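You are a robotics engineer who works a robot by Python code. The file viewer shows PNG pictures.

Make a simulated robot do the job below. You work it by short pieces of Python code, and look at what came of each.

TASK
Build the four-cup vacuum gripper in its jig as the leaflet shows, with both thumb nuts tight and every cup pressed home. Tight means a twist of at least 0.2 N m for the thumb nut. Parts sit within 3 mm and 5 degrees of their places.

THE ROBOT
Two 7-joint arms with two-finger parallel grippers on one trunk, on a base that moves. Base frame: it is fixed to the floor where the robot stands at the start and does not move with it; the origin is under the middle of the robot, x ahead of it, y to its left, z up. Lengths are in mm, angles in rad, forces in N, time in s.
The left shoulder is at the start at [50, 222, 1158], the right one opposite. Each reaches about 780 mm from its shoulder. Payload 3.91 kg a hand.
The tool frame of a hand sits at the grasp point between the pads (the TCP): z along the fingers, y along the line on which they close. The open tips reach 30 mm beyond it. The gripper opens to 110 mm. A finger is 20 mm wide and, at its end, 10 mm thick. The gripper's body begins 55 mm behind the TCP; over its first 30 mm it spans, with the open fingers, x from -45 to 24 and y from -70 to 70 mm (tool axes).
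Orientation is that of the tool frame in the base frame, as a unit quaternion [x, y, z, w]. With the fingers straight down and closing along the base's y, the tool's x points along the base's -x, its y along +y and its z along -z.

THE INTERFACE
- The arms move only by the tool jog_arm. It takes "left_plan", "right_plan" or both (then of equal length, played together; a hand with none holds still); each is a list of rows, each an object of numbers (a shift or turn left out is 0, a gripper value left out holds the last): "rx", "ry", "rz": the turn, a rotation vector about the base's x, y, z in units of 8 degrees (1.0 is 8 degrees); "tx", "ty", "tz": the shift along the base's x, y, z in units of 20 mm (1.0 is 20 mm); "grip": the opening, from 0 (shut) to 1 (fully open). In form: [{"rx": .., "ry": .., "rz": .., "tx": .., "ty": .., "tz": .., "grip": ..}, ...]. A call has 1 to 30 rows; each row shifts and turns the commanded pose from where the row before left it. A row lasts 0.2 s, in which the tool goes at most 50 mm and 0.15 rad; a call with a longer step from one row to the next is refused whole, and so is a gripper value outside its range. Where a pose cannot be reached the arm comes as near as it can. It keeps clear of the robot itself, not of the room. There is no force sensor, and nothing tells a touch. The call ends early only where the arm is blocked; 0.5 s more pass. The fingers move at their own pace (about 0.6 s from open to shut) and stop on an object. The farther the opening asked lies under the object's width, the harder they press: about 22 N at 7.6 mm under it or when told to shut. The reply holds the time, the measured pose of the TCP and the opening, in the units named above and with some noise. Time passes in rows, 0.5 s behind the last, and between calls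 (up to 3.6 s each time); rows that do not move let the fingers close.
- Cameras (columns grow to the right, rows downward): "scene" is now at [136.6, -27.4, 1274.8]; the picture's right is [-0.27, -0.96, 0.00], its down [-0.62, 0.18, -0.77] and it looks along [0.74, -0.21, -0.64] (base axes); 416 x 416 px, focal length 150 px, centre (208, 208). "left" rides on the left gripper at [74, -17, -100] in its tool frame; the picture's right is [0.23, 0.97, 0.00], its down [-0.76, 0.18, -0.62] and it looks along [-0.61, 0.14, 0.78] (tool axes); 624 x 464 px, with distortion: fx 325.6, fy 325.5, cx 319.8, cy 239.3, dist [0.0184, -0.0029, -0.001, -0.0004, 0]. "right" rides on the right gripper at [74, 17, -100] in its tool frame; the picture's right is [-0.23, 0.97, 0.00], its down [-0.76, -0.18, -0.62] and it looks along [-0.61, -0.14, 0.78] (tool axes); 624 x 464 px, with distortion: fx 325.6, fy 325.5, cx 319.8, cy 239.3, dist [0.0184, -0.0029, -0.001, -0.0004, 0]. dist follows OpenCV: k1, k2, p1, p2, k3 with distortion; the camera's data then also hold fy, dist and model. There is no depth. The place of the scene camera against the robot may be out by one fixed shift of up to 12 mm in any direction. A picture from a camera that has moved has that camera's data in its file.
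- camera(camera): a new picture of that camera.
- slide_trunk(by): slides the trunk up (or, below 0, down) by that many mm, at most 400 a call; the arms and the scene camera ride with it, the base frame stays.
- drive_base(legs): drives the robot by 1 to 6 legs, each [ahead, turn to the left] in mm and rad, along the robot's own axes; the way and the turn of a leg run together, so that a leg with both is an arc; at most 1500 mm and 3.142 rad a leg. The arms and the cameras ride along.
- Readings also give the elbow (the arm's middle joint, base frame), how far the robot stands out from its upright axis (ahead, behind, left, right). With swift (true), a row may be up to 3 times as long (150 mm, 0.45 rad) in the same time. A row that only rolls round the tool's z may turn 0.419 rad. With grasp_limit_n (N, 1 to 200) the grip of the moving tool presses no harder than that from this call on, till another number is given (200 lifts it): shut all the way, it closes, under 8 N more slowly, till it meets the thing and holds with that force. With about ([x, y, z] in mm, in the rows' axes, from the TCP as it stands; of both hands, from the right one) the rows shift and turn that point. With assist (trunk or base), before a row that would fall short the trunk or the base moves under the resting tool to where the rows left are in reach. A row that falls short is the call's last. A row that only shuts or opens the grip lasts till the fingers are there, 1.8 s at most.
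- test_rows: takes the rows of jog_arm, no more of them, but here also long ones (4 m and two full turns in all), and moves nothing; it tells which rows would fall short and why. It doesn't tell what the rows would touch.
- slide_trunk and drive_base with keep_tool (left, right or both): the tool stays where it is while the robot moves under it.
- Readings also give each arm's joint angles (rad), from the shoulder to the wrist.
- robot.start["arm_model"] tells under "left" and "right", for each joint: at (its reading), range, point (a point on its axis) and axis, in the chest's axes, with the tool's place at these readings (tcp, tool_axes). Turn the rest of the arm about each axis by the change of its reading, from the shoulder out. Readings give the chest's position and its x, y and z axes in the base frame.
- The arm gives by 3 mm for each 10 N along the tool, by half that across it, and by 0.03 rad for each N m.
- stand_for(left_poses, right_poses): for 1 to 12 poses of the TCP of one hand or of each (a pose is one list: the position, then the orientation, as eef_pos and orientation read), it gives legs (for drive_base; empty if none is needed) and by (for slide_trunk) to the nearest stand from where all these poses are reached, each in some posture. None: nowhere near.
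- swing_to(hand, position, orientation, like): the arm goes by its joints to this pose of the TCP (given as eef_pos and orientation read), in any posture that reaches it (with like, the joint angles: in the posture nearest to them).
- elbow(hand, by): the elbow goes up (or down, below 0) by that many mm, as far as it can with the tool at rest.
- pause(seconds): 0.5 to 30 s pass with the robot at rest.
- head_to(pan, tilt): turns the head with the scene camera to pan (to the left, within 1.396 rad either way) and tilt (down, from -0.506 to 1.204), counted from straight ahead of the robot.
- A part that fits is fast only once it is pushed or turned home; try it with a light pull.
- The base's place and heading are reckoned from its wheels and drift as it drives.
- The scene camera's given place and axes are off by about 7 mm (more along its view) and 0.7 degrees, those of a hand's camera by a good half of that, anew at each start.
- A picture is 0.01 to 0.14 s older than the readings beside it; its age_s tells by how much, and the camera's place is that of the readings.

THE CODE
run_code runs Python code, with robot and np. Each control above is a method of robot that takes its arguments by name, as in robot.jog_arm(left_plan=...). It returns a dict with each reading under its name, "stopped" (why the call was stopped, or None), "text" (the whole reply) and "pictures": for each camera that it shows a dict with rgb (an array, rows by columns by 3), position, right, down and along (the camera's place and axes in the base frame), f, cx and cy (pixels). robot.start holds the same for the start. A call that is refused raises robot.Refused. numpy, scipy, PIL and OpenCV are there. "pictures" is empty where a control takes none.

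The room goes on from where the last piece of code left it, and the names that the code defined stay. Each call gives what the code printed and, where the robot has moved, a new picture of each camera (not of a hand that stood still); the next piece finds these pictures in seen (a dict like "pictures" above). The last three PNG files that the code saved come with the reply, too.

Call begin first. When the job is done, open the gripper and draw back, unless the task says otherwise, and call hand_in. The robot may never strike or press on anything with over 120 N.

Request:
begin()

```text
The code runs in /workdir/runs/start0.
t: 0.0
left_eef_pos: [277.6, -33.7, 1215.0]
left_orientation: [-0.001, 1.0, -0.001, 0.0]
left_grip_width: 110.0
left_joint angles: [2.066, 0.11, -1.21, 1.676, -1.007, 1.881, -1.391]
left_elbow: [309.2, 234.1, 1307.8]
right_eef_pos: [268.1, -300.7, 1210.1]
right_orientation: [0.0, 1.0, 0.0, 0.0]
right_grip_width: 110.0
right_joint angles: [0.115, 2.115, 0.532, 2.058, -0.764, 1.799, -2.433]
right_elbow: [46.2, -470.2, 1322.3]
trunk travel left (down, up): [-400.0, 82.0]
robot x, y, heading: [0.8, 1.5, 0.003]
stands out: [374.0, 293.0, 293.0, 546.0]
chest position: [-0.3, -0.8, 1158.1]
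chest axes: [[1.0, 0.0, 0.0], [0.0, 1.0, 0.0], [0.0, 0.0, 1.0]]
head pan, tilt: [-0.276, 0.698]
at 0 s; pictures: scene, right, left
```

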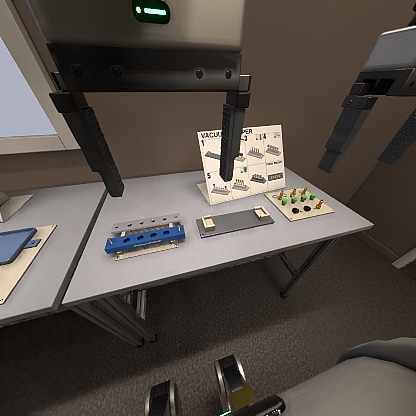

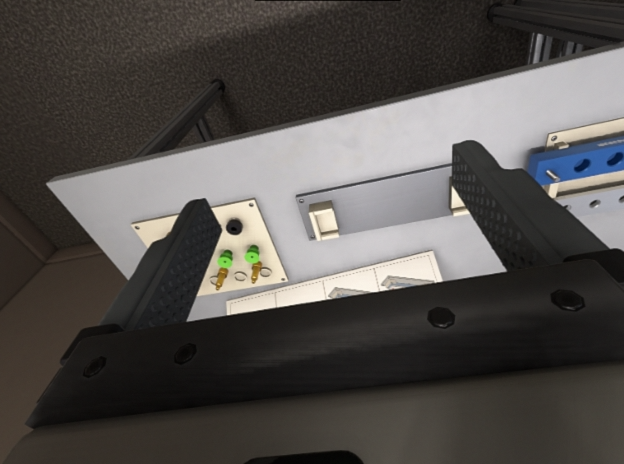

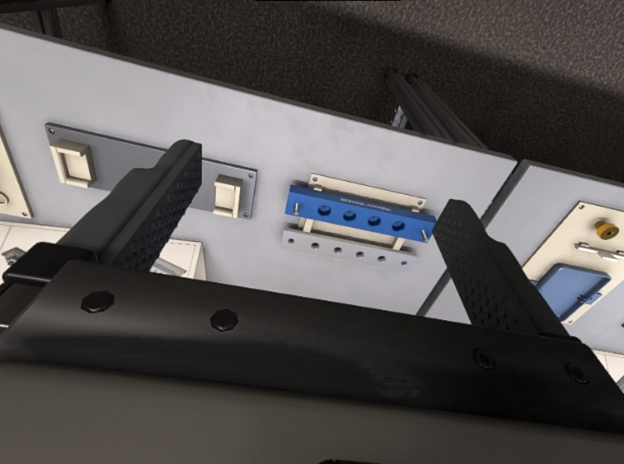

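```python
from PIL import Image
import cv2
s=robot.start
for k,v in s.items():
    if k!='pictures': print(k, v)
for k,p in s['pictures'].items():
    print(k,{a:b for a,b in p.items() if a!='rgb'})
im=Image.fromarray(s['pictures']['scene']['rgb'])
im.crop((90,110,350,280)).resize((1300,850),Image.LANCZOS).save('a.png')
```

```text
stopped None
text t: 0.0
left_eef_pos: [277.6, -33.7, 1215.0]
left_orientation: [-0.001, 1.0, -0.001, 0.0]
left_grip_width: 110.0
left_joint angles: [2.066, 0.11, -1.21, 1.676, -1.007, 1.881, -1.391]
left_elbow: [309.2, 234.1, 1307.8]
right_eef_pos: [268.1, -300.7, 1210.1]
right_orientation: [0.0, 1.0, 0.0, 0.0]
right_grip_width: 110.0
right_joint angles: [0.115, 2.115, 0.532, 2.058, -0.764, 1.799, -2.433]
right_elbow: [46.2, -470.2, 1322.3]
trunk travel left (down, up): [-400.0, 82.0]
robot x, y, heading: [0.8, 1.5, 0.003]
stands out: [374.0, 293.0, 293.0, 546.0]
chest position: [-0.3, -0.8, 1158.1]
chest axes: [[1.0, 0.0, 0.0], [0.0, 1.0, 0.0], [0.0, 0.0, 1.0]]
head pan, tilt: [-0.276, 0.698]
t 0.0
left_eef_pos [277.6, -33.7, 1215.0]
left_orientation [-0.001, 1.0, -0.001, 0.0]
left_grip_width 110.0
left_joint angles [2.066, 0.11, -1.21, 1.676, -1.007, 1.881, -1.391]
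left_elbow [309.2, 234.1, 1307.8]
right_eef_pos [268.1, -300.7, 1210.1]
right_orientation [0.0, 1.0, 0.0, 0.0]
right_grip_width 110.0
right_joint angles [0.115, 2.115, 0.532, 2.058, -0.764, 1.799, -2.433]
right_elbow [46.2, -470.2, 1322.3]
trunk travel left (down, up) [-400.0, 82.0]
robot x, y, heading [0.8, 1.5, 0.003]
stands out [374.0, 293.0, 293.0, 546.0]
chest position [-0.3, -0.8, 1158.1]
chest axes [[1.0, 0.0, 0.0], [0.0, 1.0, 0.0], [0.0, 0.0, 1.0]]
head pan, tilt [-0.276, 0.698]
arm_model {'left': {'at': [2.06612, 0.10978, -1.20986, 1.67534, -1.00775, 1.88129, -1.39068], 'range': [[-1.15192, 2.96706], [-0.40143, 2.56563], [-2.56563, 2.56563], [0.03491, 2.51327], [-2.86234, 2.86234], [-2.00713, 2.00713], [-3.00197, 3.00197]], 'point': [[50.0, 157.8, 0.0], [50.0, 222.2, 0.0], [128.1, 232.0, 42.2], [308.7, 236.3, 147.8], [310.4, 150.2, 186.3], [277.4, -33.2, 246.7], [277.4, -33.3, 191.7]], 'axis': [[0.0, -1.0, 0.0], [-0.4753, 0.0, 0.8798], [-0.8745, -0.1096, -0.4724], [0.4787, -0.351, -0.8048], [0.1685, 0.9363, -0.3081], [0.9842, -0.1773, -0.0006], [0.001, 0.0026, 1.0]], 'slides': [False, False, False, False, False, False, False], 'tcp': [277.2, -33.7, 56.7], 'tool_axes': [[-1.0, -0.0019, 0.0011], [-0.0019, 1.0, -0.0026], [-0.001, -0.0026, -1.0]]}, 'right': {'at': [0.11572, 2.11569, 0.53198, 2.05862, -0.76358, 1.79978, -2.43369], 'range': [[-1.15192, 2.96706], [-0.40143, 2.56563], [-2.56563, 2.56563], [0.03491, 2.51327], [-2.86234, 2.86234], [-2.00713, 2.00713], [-3.00197, 3.00197]], 'point': [[50.0, -157.8, 0.0], [50.0, -222.2, 0.0], [44.7, -298.6, 46.0], [48.3, -471.5, 163.8], [123.0, -425.8, 198.8], [268.0, -301.8, 243.3], [268.0, -301.8, 188.3]], 'axis': [[0.0, -1.0, 0.0], [-0.9933, 0.0, -0.1154], [-0.0598, -0.8552, 0.5149], [-0.5888, 0.4467, 0.6736], [0.7401, 0.633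, 0.2271], [-0.65, 0.7599, 0.0001], [0.0, 0.0002, -1.0]], 'slides': [False, False, False, False, False, False, False], 'tcp': [268.0, -301.8, 53.3], 'tool_axes': [[-1.0, 0.0003, 0.0], [0.0003, 1.0, 0.0002], [0.0, 0.0002, -1.0]]}}
scene {'position': array([ 136.6,  -27.4, 1274.8]), 'right': array([-0.273, -0.962,  0.   ]), 'down': array([-0.6187,  0.1756, -0.7657]), 'along': array([ 0.7367, -0.209 , -0.6432]), 'f': 149.6, 'cx': 208.0, 'cy': 208.0, 'age_s': 0.1}
right {'position': array([ 195.6, -284.9, 1311.8]), 'right': array([2.277e-01, 9.738e-01, 4.000e-04]), 'down': array([ 0.7609, -0.1781,  0.6241]), 'along': array([ 0.6078, -0.1417, -0.7814]), 'f': 325.6, 'cx': 319.8, 'cy': 239.3, 'fy': 325.5, 'dist': array([ 0.0184, -0.0029, -0.001 , -0.0004,  0.    ]), 'model': 'radial', 'age_s': 0.098}
left {'position': array([ 203.6,  -52.2, 1316. ]), 'right': array([-0.2288,  0.9735, -0.0032]), 'down': array([0.7616, 0.1811, 0.6222]), 'along': array([ 0.6063,  0.14  , -0.7828]), 'f': 325.6, 'cx': 319.8, 'cy': 239.3, 'fy': 325.5, 'dist': array([ 0.0184, -0.0029, -0.001 , -0.0004,  0.    ]), 'model': 'radial', 'age_s': 0.088}
at 0 s; pictures: a.png
```

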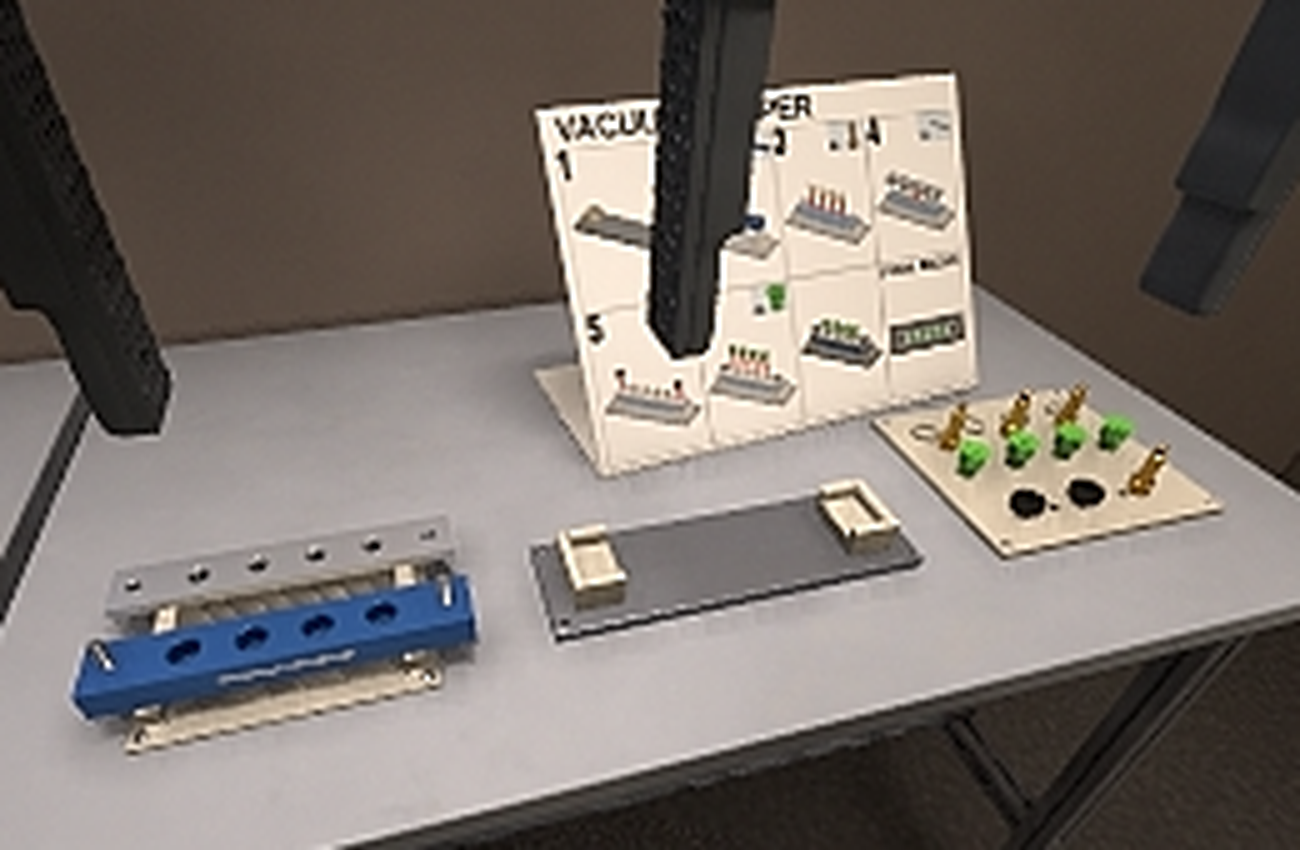

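```python
from scipy.spatial.transform import Rotation as Rot
def Kd(p):
    K=np.array([[p['f'],0,p['cx']],[0,p.get('fy',p['f']),p['cy']],[0,0,1.]])
    return K, np.array(p.get('dist',np.zeros(5)),float)
def Rc(p):
    M=np.array([p['right'],p['down'],p['along']],float).T
    U,_,Vt=np.linalg.svd(M); return U@Vt
def ray(p,uv):
    K,d=Kd(p)
    x=cv2.undistortPoints(np.array([[uv]],float),K,d)[0,0]
    v=Rc(p)@np.array([x[0],x[1],1.]); return np.array(p['position'],float), v/np.linalg.norm(v)
def onz(p,uv,z):
    o,v=ray(p,uv); return o+v*(z-o[2])/v[2]
def proj(p,X):
    K,d=Kd(p); X=np.atleast_2d(np.array(X,float))
    Y=(X-np.array(p['position']))@Rc(p)
    return cv2.projectPoints(Y,np.zeros(3),np.zeros(3),K,d)[0][:,0,:].squeeze()
def tri(obs):
    A=np.zeros((3,3));b=np.zeros(3)
    rs=[ray(p,uv) for p,uv in obs]
    for o,v in rs:
        M=np.eye(3)-np.outer(v,v);A+=M;b+=M@o
    X=np.linalg.solve(A,b)
    return X,[round(float(np.linalg.norm(np.cross(X-o,v))),2) for o,v in rs]
np.set_printoptions(precision=2,suppress=True,linewidth=160)
P0=s['pictures']
print(tri([(P0['right'],(301,200)),(P0['left'],(51,129))]))
print(tri([(P0['right'],(301,200)),(P0['left'],(51,129)),(P0['scene'],(272,221))]))
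print(tri([(P0['right'],(582,165)),(P0['left'],(324,210)),(P0['scene'],(166,232.5))]))
for n in ['left','right']:
    Image.fromarray(P0[n]['rgb']).rotate(180).resize((1248,928),Image.LANCZOS).save(n+'.png')
```

```text
(array([ 450.43, -375.13,  870.68]), [3.53, 3.53])
(array([ 453.23, -373.94,  870.58]), [2.03, 6.11, 5.71])
(array([468.2 ,  13.67, 908.34]), [2.88, 4.02, 5.92])
at 0 s; pictures: left.png, right.png
```

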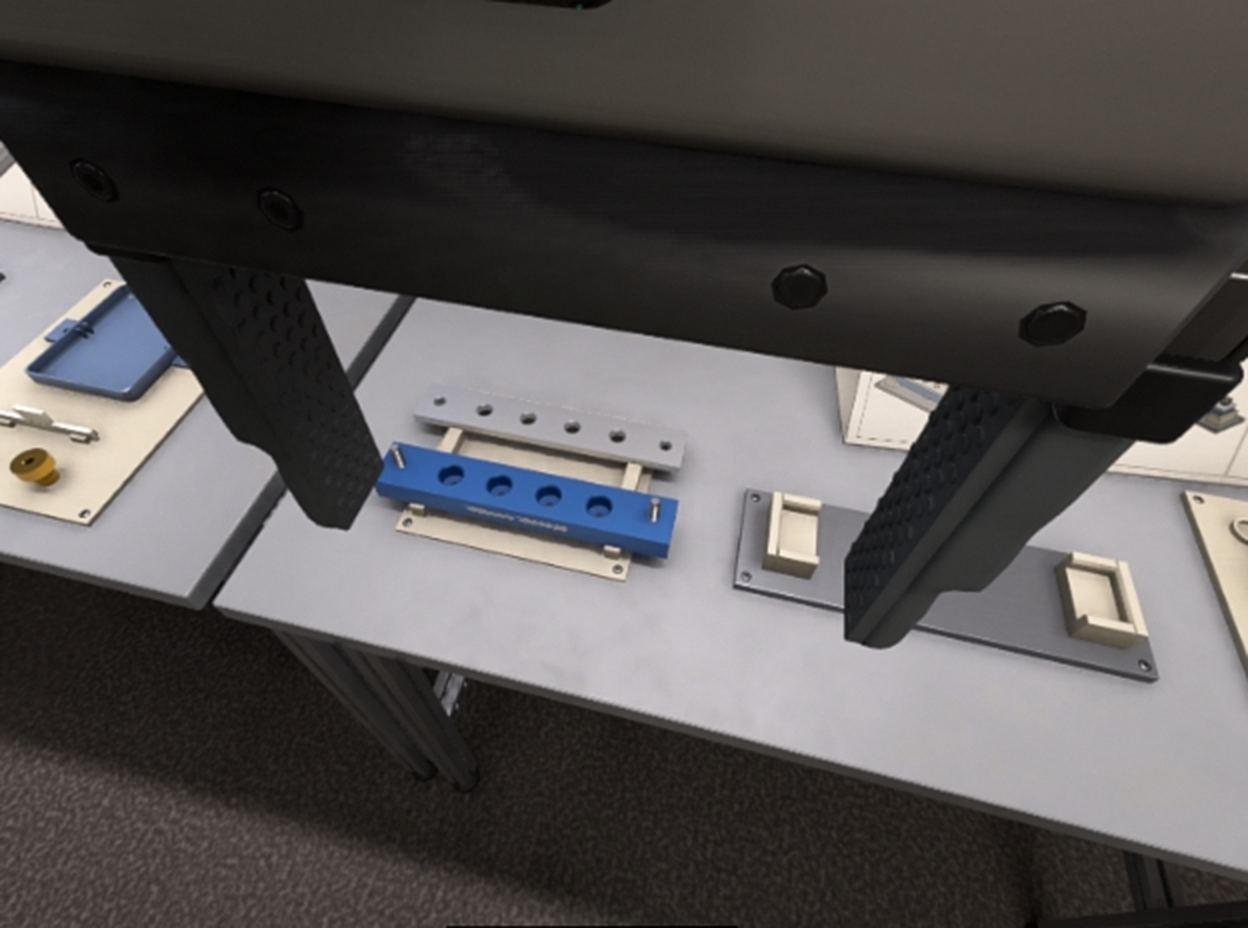

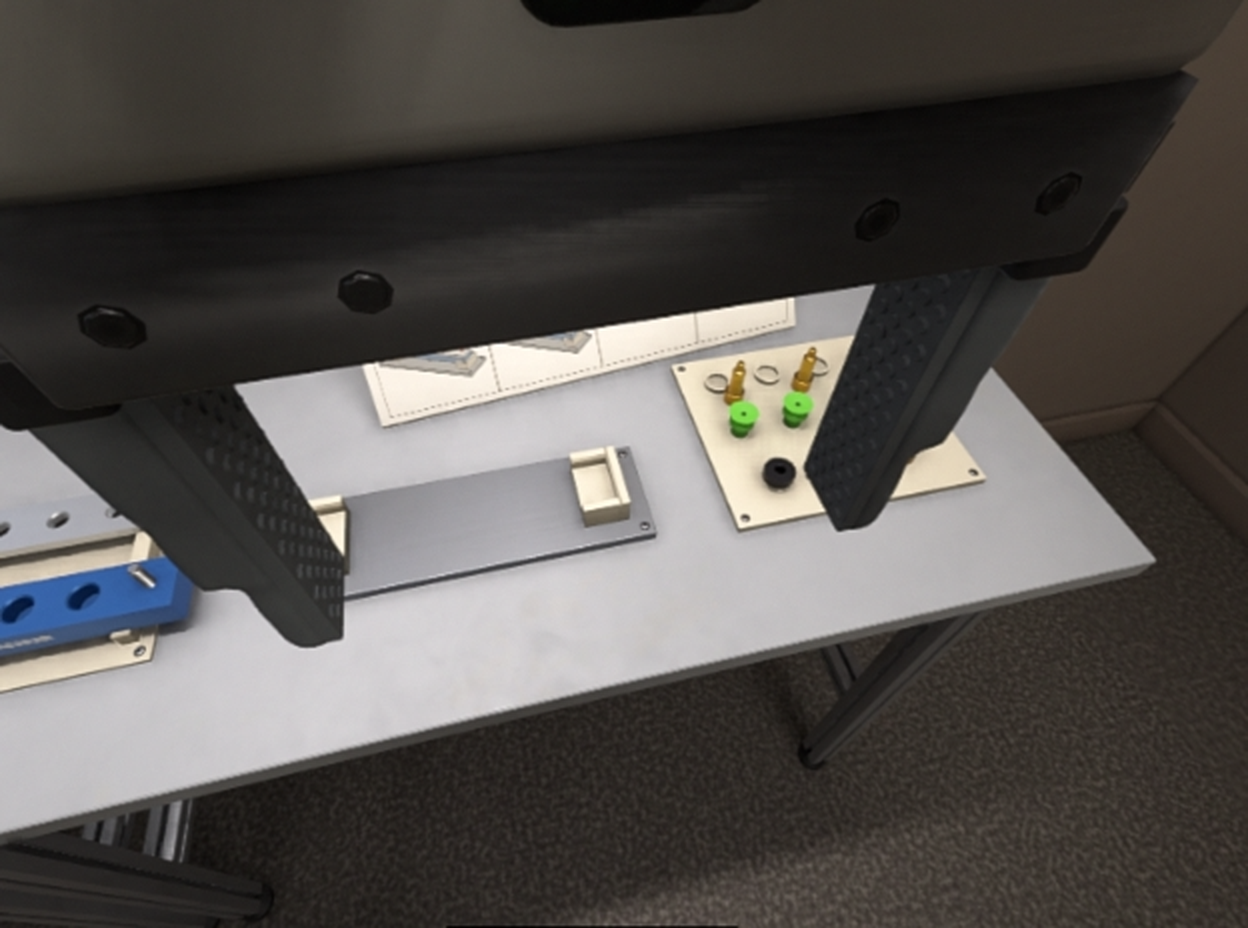

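```python
Z0=865
sc=P0['scene']
def c(u,v): return (90+u/5,110+v/5)
for n,uv in dict(leafBL=c(603,476),leafBR=c(978,388),leafback=c(533,368),trayFL=c(1003,556),trayFR=c(1222,508),trayBL=c(872,422),jigFL=c(555,636),jigFR=c(921,563),jigBL=c(530,548),rackFL=c(127,752),rackFR=c(441,685),tabFL=(62,304),tabFR=(373,224)).items():
    print(n,onz(sc,uv,Z0))
def r2(u,v): return (623.5-u/2,463.5-v/2)
for n,uv in dict(leafBL=r2(384,426),leafBR=r2(794,325),trayFL=r2(739,529),trayFR=r2(985,477),trayBL=r2(670,364),jigFR=r2(655,534),tabFR=r2(1153,560)).items():
    print(n,onz(P0['right'],uv,Z0))
o,v=ray(sc,c(537,107)); 
for x in [650,680,700,720]: print(o+v*(x-o[0])/v[0])
o,v=ray(sc,c(955,73)); 
for x in [650,680,700,720]: print(o+v*(x-o[0])/v[0])

ST={'last':s}
def upd(r):
    ST['last']=r; return r
def pose(h,r=None):
    r=r or ST['last']
    return np.array(r[h+'_eef_pos'],float), Rot.from_quat(r[h+'_orientation'])
CMD={h:pose(h) for h in ['left','right']}
def mkrows(p0,R0,p1,R1,step=30,astep=0.12,n=None):
    d=np.array(p1,float)-p0; rv=(R1*R0.inv()).as_rotvec()
    if n is None: n=int(max(1,np.ceil(np.linalg.norm(d)/step),np.ceil(np.linalg.norm(rv)/astep)))
    t=d/n/20; r=np.degrees(rv)/n/8
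    return [dict(tx=float(t[0]),ty=float(t[1]),tz=float(t[2]),rx=float(r[0]),ry=float(r[1]),rz=float(r[2])) for i in range(n)]
DOWN=Rot.from_quat([0,1,0,0])
def ori(yaw=0,pitch=0):
    # pitch>0: fingers swing forward (+x at yaw 0); degrees
    return Rot.from_euler('z',yaw,degrees=True)*Rot.from_euler('y',-pitch,degrees=True)*DOWN
print(ori(0,40).as_matrix())
rows=mkrows(*CMD['right'],[480,-280,1060],ori(0,40))
print(robot.test_rows(right_plan=rows)['text'])
```

```text
leafBL [ 621.12 -176.65  865.  ]
leafBR [ 653.39 -584.17  865.  ]
leafback [ 815.32 -157.35  865.  ]
trayFL [ 442.95 -445.24  865.  ]
trayFR [ 440.79 -657.71  865.  ]
trayBL [ 629.58 -447.28  865.  ]
jigFL [461.63 -94.47 865.  ]
jigFR [ 453.67 -379.93  865.  ]
jigBL [551.09 -96.37 865.  ]
rackFL [446.37 174.03 865.  ]
rackFR [442.8  -13.59 865.  ]
tabFL [355.5  276.93 865.  ]
tabFR [ 345.37 -734.59  865.  ]
leafBL [ 614.29 -175.73  865.  ]
leafBR [ 658.1  -590.61  865.  ]
trayFL [ 439.04 -449.45  865.  ]
trayFR [ 440.73 -668.88  865.  ]
trayBL [ 632.18 -449.71  865.  ]
jigFR [ 449.78 -382.94  865.  ]
tabFR [ 342.3 -746.9  865. ]
[ 650.   -137.83 1154.64]
[ 680.   -144.29 1147.62]
[ 700.   -148.59 1142.94]
[ 720.   -152.89 1138.26]
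[ 650.   -447.67 1157.71]
[ 680.   -472.23 1150.87]
[ 700.   -488.6  1146.31]
[ 720.   -504.97 1141.75]
[[-0.77  0.    0.64]
 [ 0.    1.    0.  ]
 [-0.64  0.   -0.77]]
every row is in reach
at 0 s; pictures: scene
```

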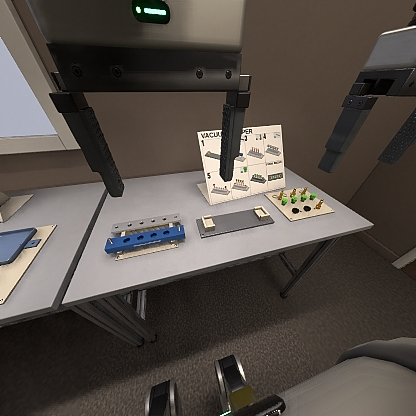

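```python
def jog(h,rows,**kw):
    r=None
    for i in range(0,len(rows),30):
        r=upd(robot.jog_arm(**{h+'_plan':rows[i:i+30]},**kw))
        if r['stopped']: 
            print('STOPPED',r['stopped']); break
    return r
def goto(h,p1,R1=None,step=30,astep=0.12,grip=None,frm='meas',pr=True,**kw):
    p0,R0=pose(h) if frm=='meas' else CMD[h]
    if R1 is None: R1=CMD[h][1]
    rows=mkrows(p0,R0,p1,R1,step,astep)
    if grip is not None:
        for w in rows: w['grip']=grip/110
    r=jog(h,rows,**kw)
    CMD[h]=(np.array(p1,float),R1)
    p,R=pose(h)
    if pr: print(h,'at',p,'err',p-np.array(p1),'rot err',np.degrees((R*R1.inv()).as_rotvec()),'grip',r[h+'_grip_width'],'t',r['t'])
    return r
def show(p,name,scale=2,box=None,rot=True):
    im=Image.fromarray(p['rgb'])
    if box: im=im.crop(box)
    if rot: im=im.rotate(180)
    im.resize((int(im.width*scale),int(im.height*scale)),Image.BICUBIC).save(name)
def cam(n): return robot.camera(camera=n)['pictures'][n]
r=goto('right',[520,-350,1100],ori(0,50))
print(r['text'])
show(cam('right'),'a.png',2.5)
```

```text
right at [ 521.4 -349.9 1101.8] err [1.4 0.1 1.8] rot err [-0.19  0.2   0.42] grip 110.0 t 2.5
t: 2.5
left_eef_pos: [277.5, -33.6, 1215.0]
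left_orientation: [-0.001, 1.0, -0.001, 0.0]
left_grip_width: 110.0
left_joint angles: [2.066, 0.11, -1.21, 1.676, -1.007, 1.881, -1.391]
left_elbow: [309.2, 234.1, 1307.8]
right_eef_pos: [521.4, -349.9, 1101.8]
right_orientation: [-0.004, 0.907, 0.0, 0.421]
right_grip_width: 110.0
right_joint angles: [-0.435, 2.039, 0.415, 1.97, -1.888, 0.686, -2.203]
right_elbow: [126.8, -484.5, 1277.8]
right joints allow a turn about the tool's z of: [5.236, -1.396]
trunk travel left (down, up): [-400.0, 82.0]
robot x, y, heading: [0.8, 1.5, 0.003]
stands out: [551.0, 293.0, 293.0, 557.0]
chest position: [-0.4, -0.7, 1158.1]
chest axes: [[1.0, 0.0, 0.0001], [0.0, 1.0, -0.0001], [-0.0001, 0.0001, 1.0]]
head pan, tilt: [-0.276, 0.698]
at 2 s; pictures: scene, right, a.png
```

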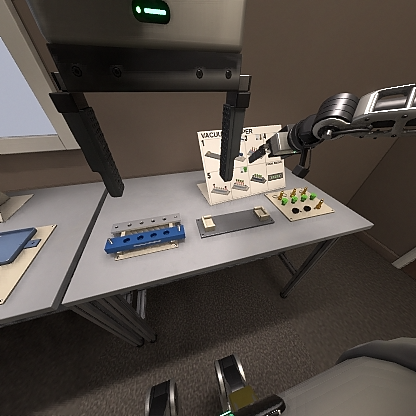

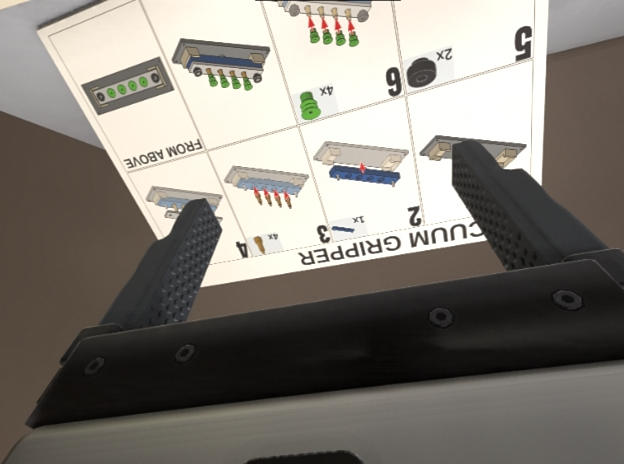

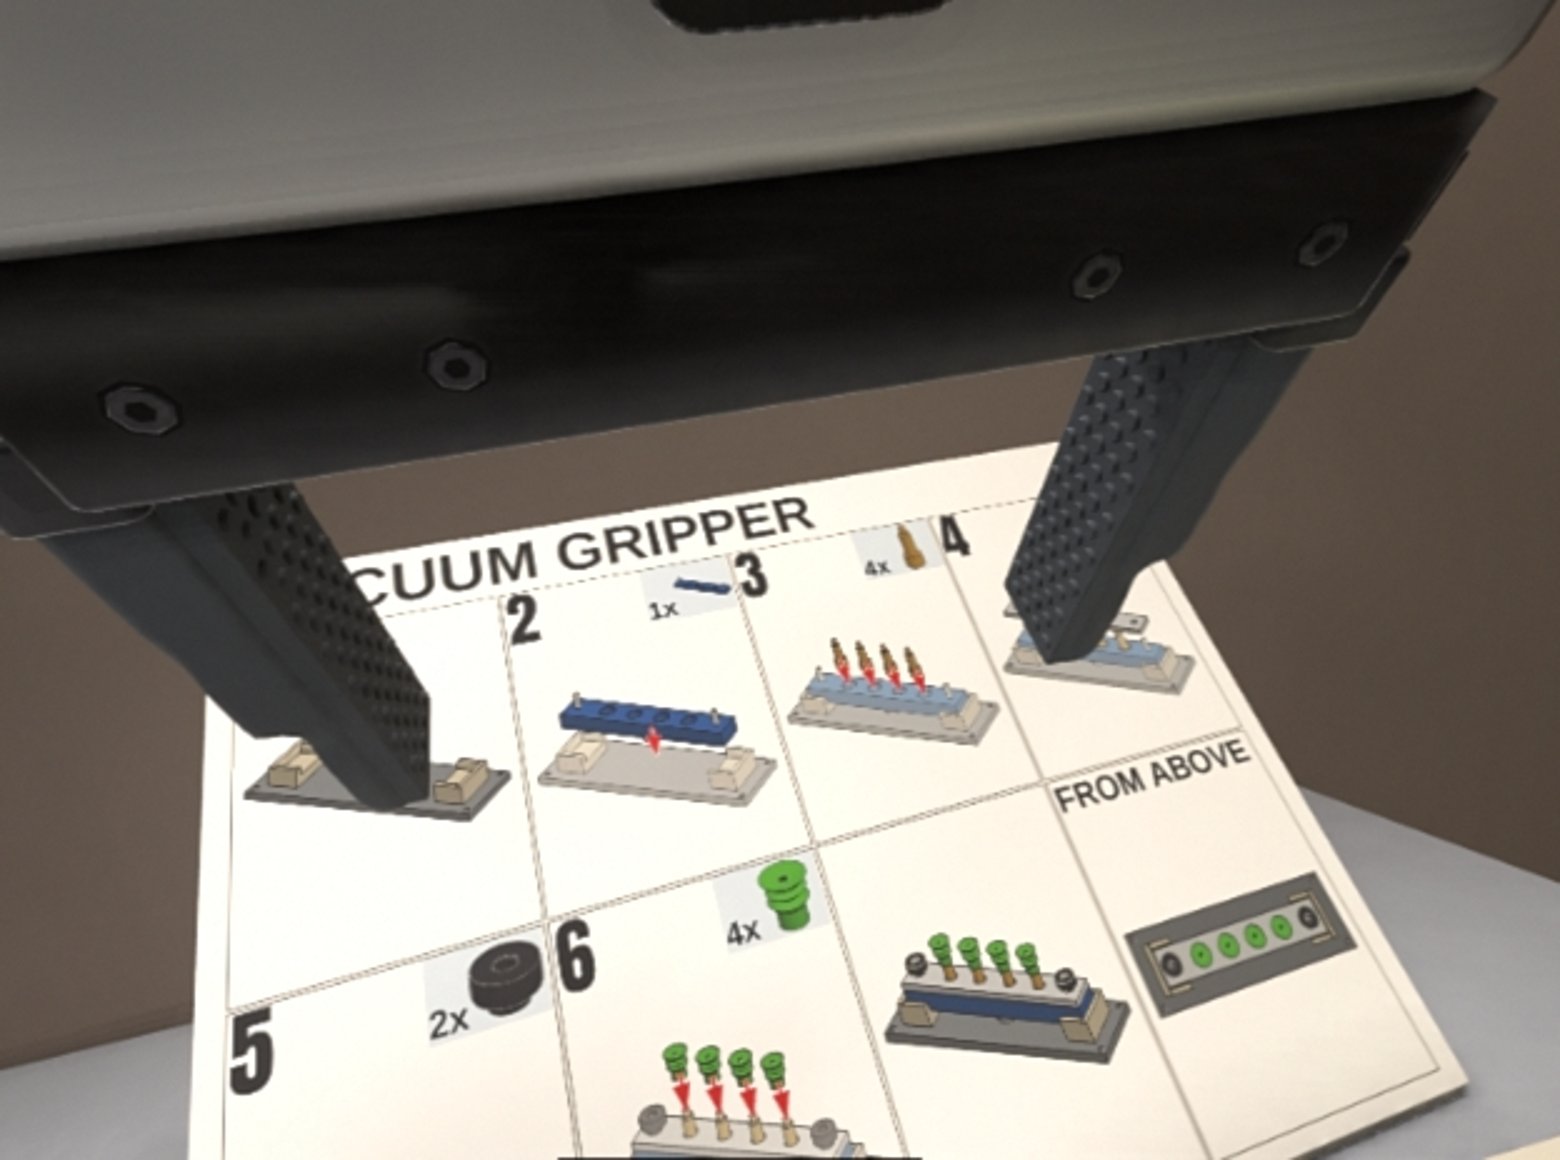

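```python
L1=cam('right')
goto('right',[580,-400,1060],ori(0,45))
L2=cam('right'); show(L2,'a.png',2.5,(0,0,624,330))
goto('right',[580,-490,1060],ori(0,45))
L3=cam('right'); show(L3,'b.png',2.5,(0,0,624,330))
```

```text
right at [ 577.8 -402.8 1059.7] err [-2.2 -2.8 -0.3] rot err [ 0.22 -0.39 -0.53] grip 110.0 t 3.6
right at [ 582.7 -489.1 1058.3] err [ 2.7  0.9 -1.7] rot err [-0.11  0.23 -0.04] grip 110.0 t 5.3
at 5 s; pictures: scene, right, a.png, b.png
```

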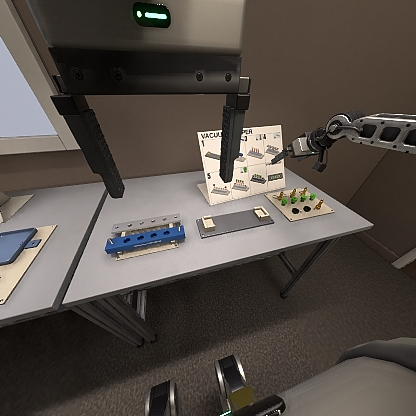

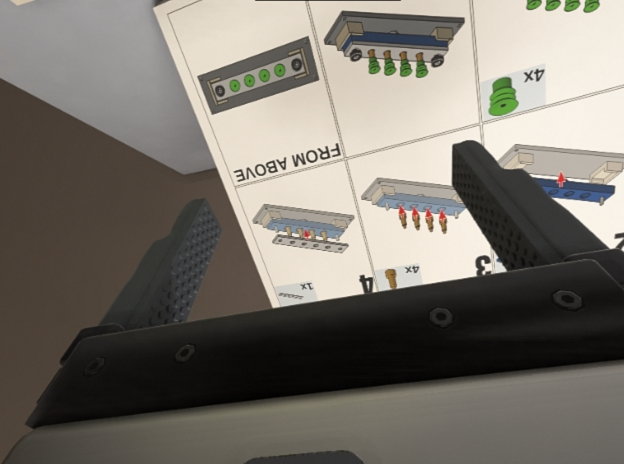

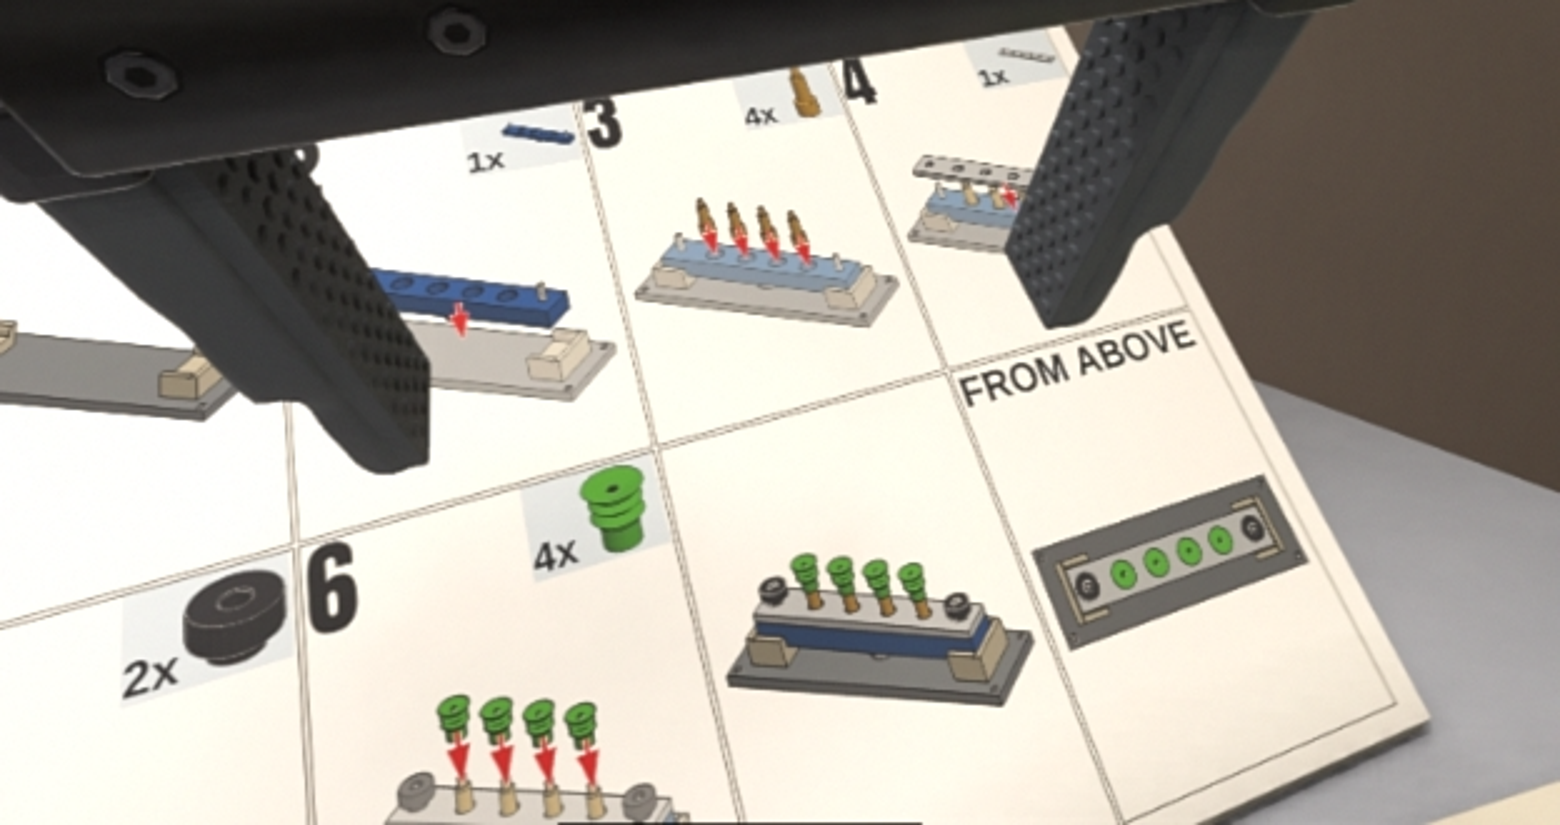

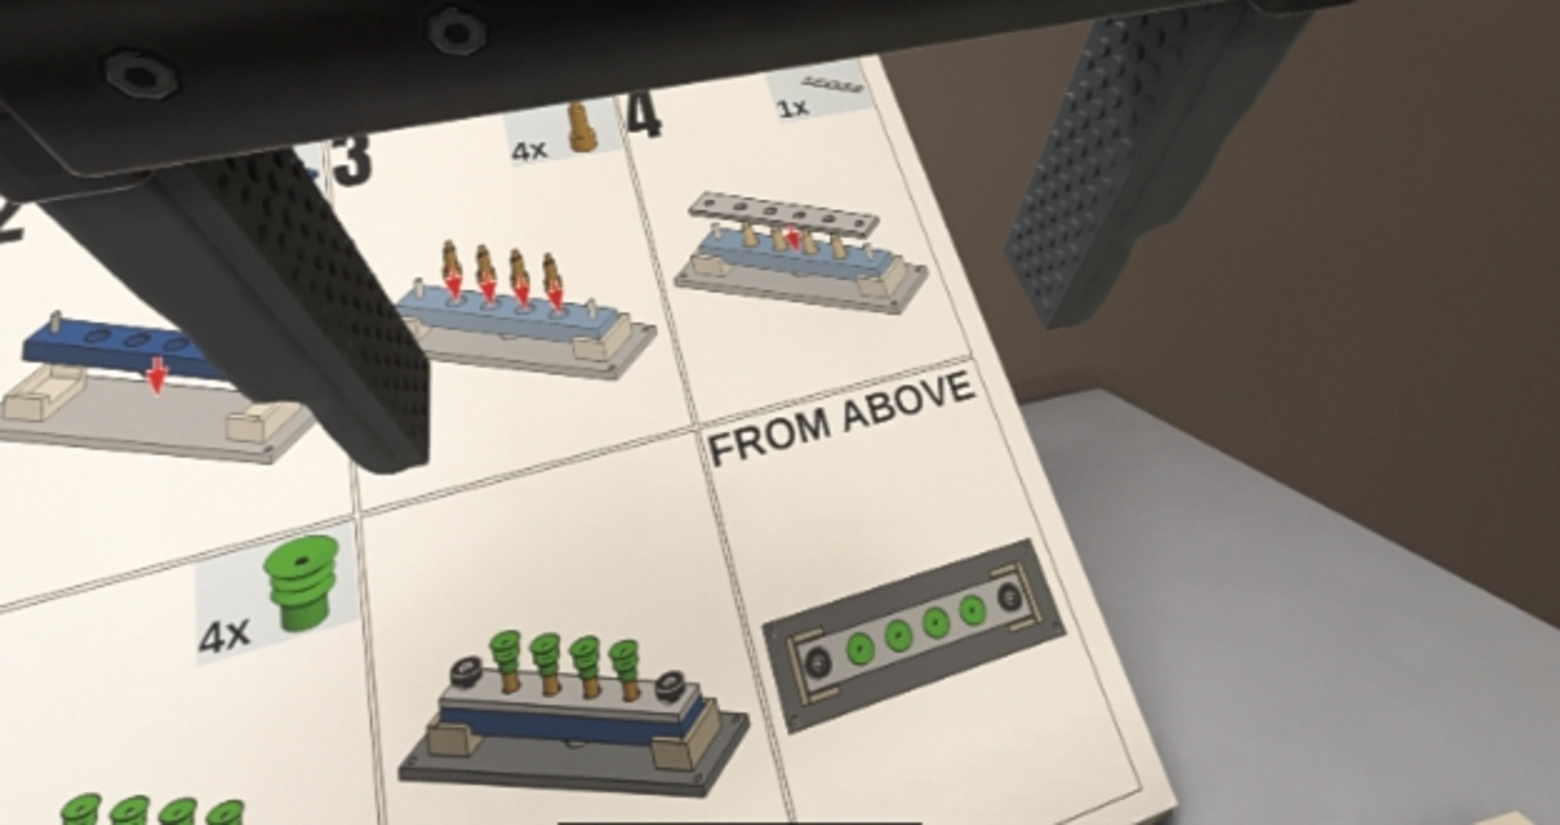

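```python
goto('right',[550,-280,1000],ori(0,45))
L4=cam('right'); show(L4,'a.png',2.5,(0,0,624,330))
for i in range(4):
    r=upd(robot.jog_arm(right_plan=[{}])); print(r['t'],r['right_eef_pos'],r['right_orientation'],r['chest position'], r['pictures'].keys(), r['pictures']['right']['position'])
for i in range(3):
    r=robot.camera(camera='right'); print(r.keys(), r['pictures']['right']['position'], r['pictures']['right']['along'])
print(r['text'])
```

```text
right at [ 548.2 -278.2 1003.7] err [-1.8  1.8  3.7] rot err [0.27 0.18 0.24] grip 110.0 t 7.3
Traceback (most recent call last):
  File "code6", line 5, in <module>
    r=upd(robot.jog_arm(right_plan=[{}])); print(r['t'],r['right_eef_pos'],r['right_orientation'],r['chest position'], r['pictures'].keys(), r['pictures']['right']['position'])
                                                                                                                                             ~~~~~~~~~~~~~^^^^^^^^^
KeyError: 'right'
at 8 s; pictures: scene, right, a.png
```

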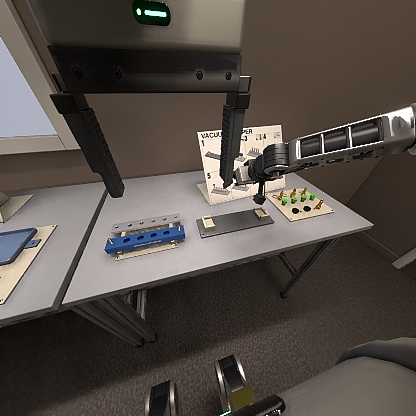

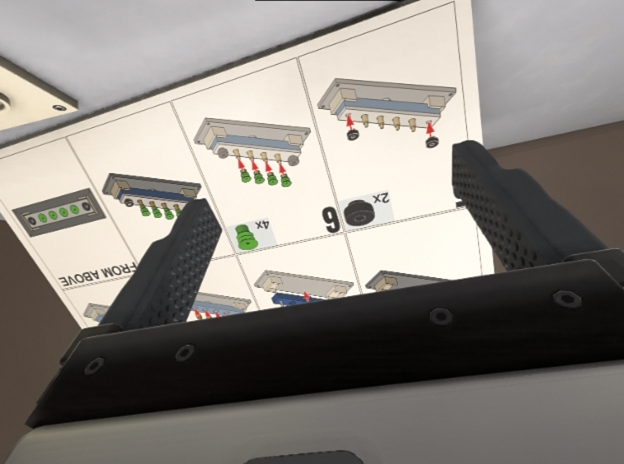

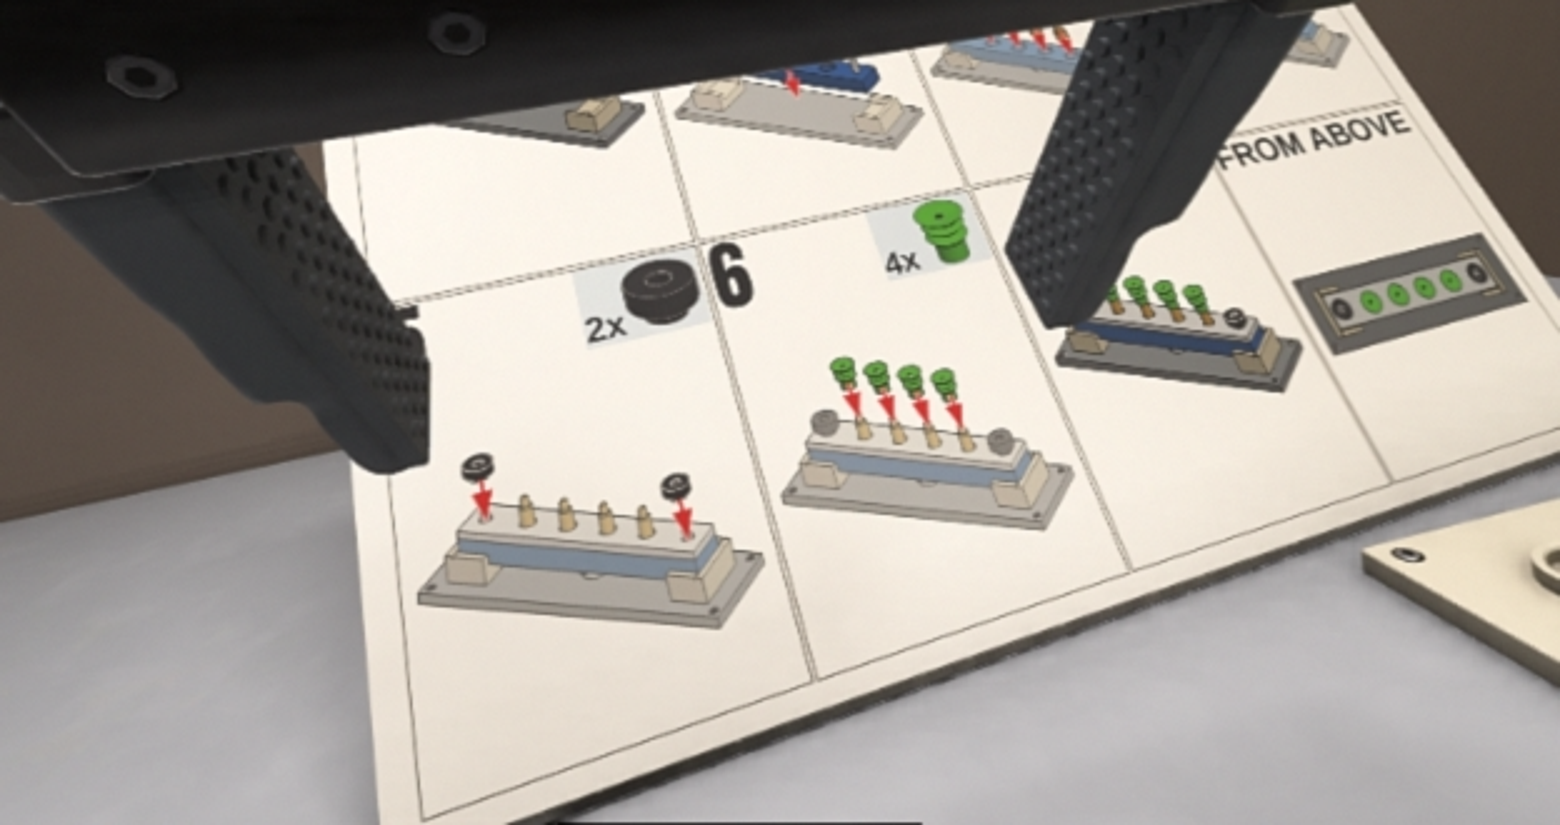

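```python
for i in range(4):
    r=upd(robot.jog_arm(right_plan=[{}])); print(r['t'],r['right_eef_pos'],r['right_orientation'],r['chest position'])
for i in range(3):
    r=robot.camera(camera='right'); print(r.keys(), r['pictures']['right']['position'], r['pictures']['right']['along'])
print(r['text'])
for d in [1,1,-1,-1]:
    r=upd(robot.jog_arm(right_plan=[{'tz':d}])); print(r['t'],r['right_eef_pos'],r['right_orientation'],r['chest position'])
for d in [-1,-1,1,1]:
    r=upd(robot.jog_arm(right_plan=[{'tx':d}])); print(r['t'],r['right_eef_pos'],r['right_orientation'],r['chest position'])
```

```text
7.9 [548.5, -277.8, 1004.2] [-0.003, 0.924, 0.003, 0.382] [-1.4, 0.0, 1159.5]
8.2 [548.5, -277.9, 1004.2] [-0.003, 0.924, 0.003, 0.382] [-1.4, 0.0, 1159.5]
8.5 [548.5, -277.9, 1004.2] [-0.003, 0.924, 0.003, 0.382] [-1.4, 0.0, 1159.5]
8.8 [548.5, -277.9, 1004.2] [-0.003, 0.924, 0.003, 0.382] [-1.4, 0.0, 1159.5]
dict_keys(['stopped', 'text', 'taken', 'pictures']) [ 426.6 -263.5 1023.1] [ 0.98 -0.13 -0.13]
dict_keys(['stopped', 'text', 'taken', 'pictures']) [ 426.6 -263.5 1023.1] [ 0.98 -0.13 -0.13]
dict_keys(['stopped', 'text', 'taken', 'pictures']) [ 426.6 -263.5 1023.1] [ 0.98 -0.13 -0.13]
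taken
9.5 [547.8, -278.7, 1022.3] [-0.003, 0.924, 0.003, 0.382] [0.1, 0.9, 1158.6]
10.0 [547.5, -279.9, 1041.4] [-0.003, 0.924, 0.004, 0.381] [-0.3, 1.0, 1158.7]
10.6 [549.1, -278.9, 1020.9] [-0.002, 0.924, 0.003, 0.382] [0.0, 0.9, 1158.7]
11.2 [547.7, -279.8, 1001.7] [-0.003, 0.924, 0.003, 0.382] [-0.1, 0.9, 1158.7]
11.8 [528.0, -281.0, 1003.1] [-0.003, 0.924, 0.003, 0.382] [0.1, 1.0, 1158.7]
12.5 [508.1, -278.8, 1002.4] [-0.003, 0.924, 0.004, 0.381] [0.0, 0.9, 1158.7]
13.1 [527.5, -281.3, 1001.7] [-0.003, 0.924, 0.004, 0.381] [-0.2, 0.8, 1158.7]
13.7 [548.2, -278.6, 1001.7] [-0.003, 0.925, 0.004, 0.381] [-0.1, 0.9, 1158.2]
at 14 s; pictures: scene
```

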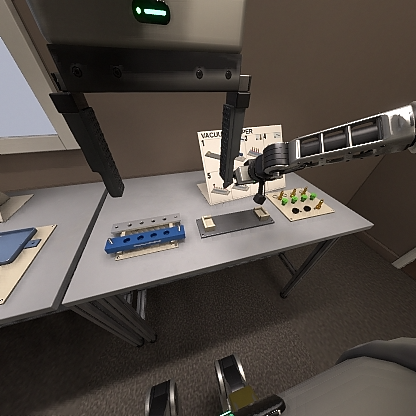

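```python
CMD['right']=(np.array([548.0,-279.3,1001.5]),Rot.from_rotvec(np.radians([0.08,-0.04,0.15]))*ori(0,45))
CMD['left']=(np.array([277.2,-33.7,1214.8]),CMD['left'][1])
def go(h,p1,R1=None,**kw): return goto(h,p1,R1,frm='cmd',**kw)
go('right',[450,-290,1100],ori(0,20))
go('right',[300,-260,1150],ori(0,0))
go('left',[300,200,1150],ori(0,0))
robot.head_to(pan=-1.0,tilt=0.9); a=cam('scene')
robot.head_to(pan=0,tilt=1.2); b=cam('scene')
robot.head_to(pan=1.0,tilt=0.9); c_=cam('scene')
Image.fromarray(np.hstack([c_['rgb'],b['rgb'],a['rgb']])).resize((1872,624),Image.BICUBIC).save('a.png')
r=upd(robot.head_to(pan=0,tilt=0.8)); print(r['text'])
```

```text
right at [ 449.9 -291.9 1099.5] err [-0.1 -1.9 -0.5] rot err [ 0.13 -0.15 -0.09] grip 110.0 t 15.1
right at [ 299.2 -261.6 1149.2] err [-0.8 -1.6 -0.8] rot err [ 0.23 -0.11  0.  ] grip 110.0 t 16.8
left at [ 298.5  199.  1149.4] err [-1.5 -1.  -0.6] rot err [-0.34  0.11  0.11] grip 110.0 t 19.0
t: 25.4
left_eef_pos: [298.5, 198.6, 1149.6]
left_orientation: [0.0, 1.0, -0.002, -0.001]
left_grip_width: 110.0
left_joint angles: [2.026, 0.97, -1.367, 2.168, -1.007, 1.878, -1.824]
left_elbow: [213.9, 456.2, 1242.4]
right_eef_pos: [299.4, -261.7, 1149.0]
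right_orientation: [0.0, 1.0, 0.002, 0.001]
right_grip_width: 110.0
right_joint angles: [-0.25, 2.101, 0.754, 2.159, -0.892, 1.621, -2.265]
right_elbow: [106.6, -469.7, 1311.8]
trunk travel left (down, up): [-400.0, 82.0]
robot x, y, heading: [0.8, 1.5, 0.003]
stands out: [348.0, 293.0, 519.0, 544.0]
chest position: [-0.8, -0.3, 1157.2]
chest axes: [[1.0, 0.0, 0.0], [0.0, 1.0, 0.0], [0.0, 0.0, 1.0]]
head pan, tilt: [0.002, 0.799]
at 25 s; pictures: scene, right, left, a.png
```

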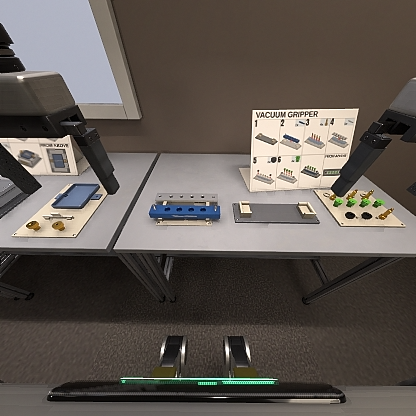

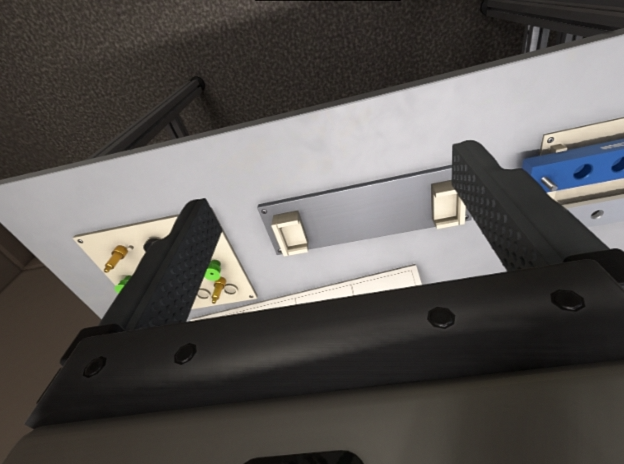

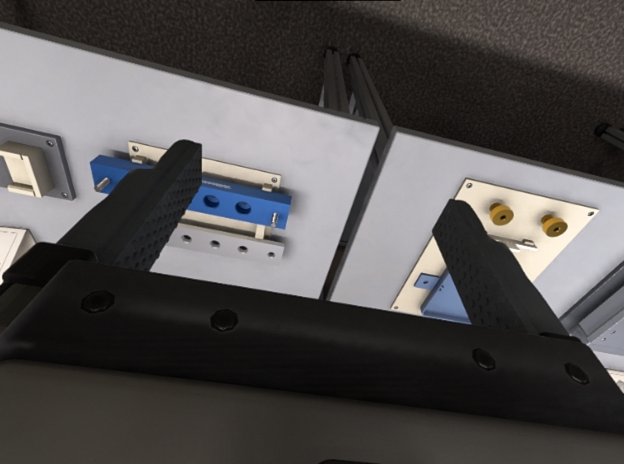

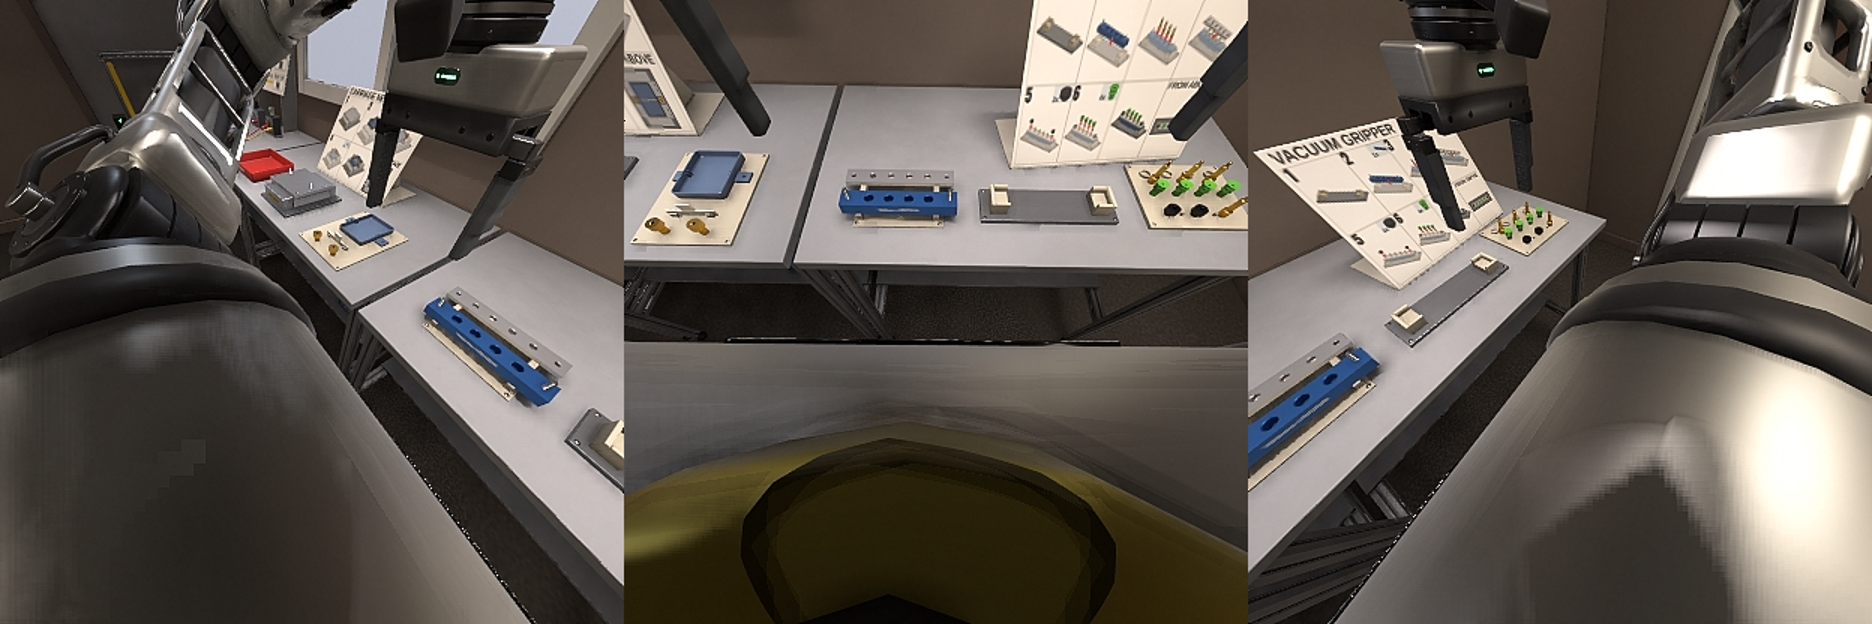

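```python
print(onz(P0['scene'],(392,262),0), onz(P0['scene'],(283,296),0))
a=-np.arctan2(250,80)
r=upd(robot.drive_base(legs=[[0,a],[float(np.hypot(250,80)),0],[0,-a]]))
print(r['text'])
```

```text
[  382.73 -1869.55     0.  ] [ 411.51 -712.85   -0.  ]
t: 33.6
left_eef_pos: [380.4, -39.6, 1148.3]
left_orientation: [-0.001, 1.0, -0.002, -0.002]
left_grip_width: 110.0
left_joint angles: [2.021, 0.969, -1.365, 2.166, -1.009, 1.881, -1.826]
left_elbow: [294.6, 217.5, 1244.0]
right_eef_pos: [384.5, -498.9, 1147.9]
right_orientation: [-0.001, 1.0, 0.001, 0.0]
right_grip_width: 110.0
right_joint angles: [-0.251, 2.105, 0.754, 2.159, -0.89, 1.621, -2.265]
right_elbow: [189.6, -708.9, 1311.2]
trunk travel left (down, up): [-399.0, 84.0]
robot x, y, heading: [81.6, -236.5, 0.001]
stands out: [348.0, 293.0, 519.0, 544.0]
chest position: [84.0, -238.1, 1156.6]
chest axes: [[1.0, 0.0031, 0.0], [-0.0031, 1.0, 0.0003], [0.0, -0.0003, 1.0]]
head pan, tilt: [0.002, 0.799]
at 34 s; pictures: scene, right, left
```

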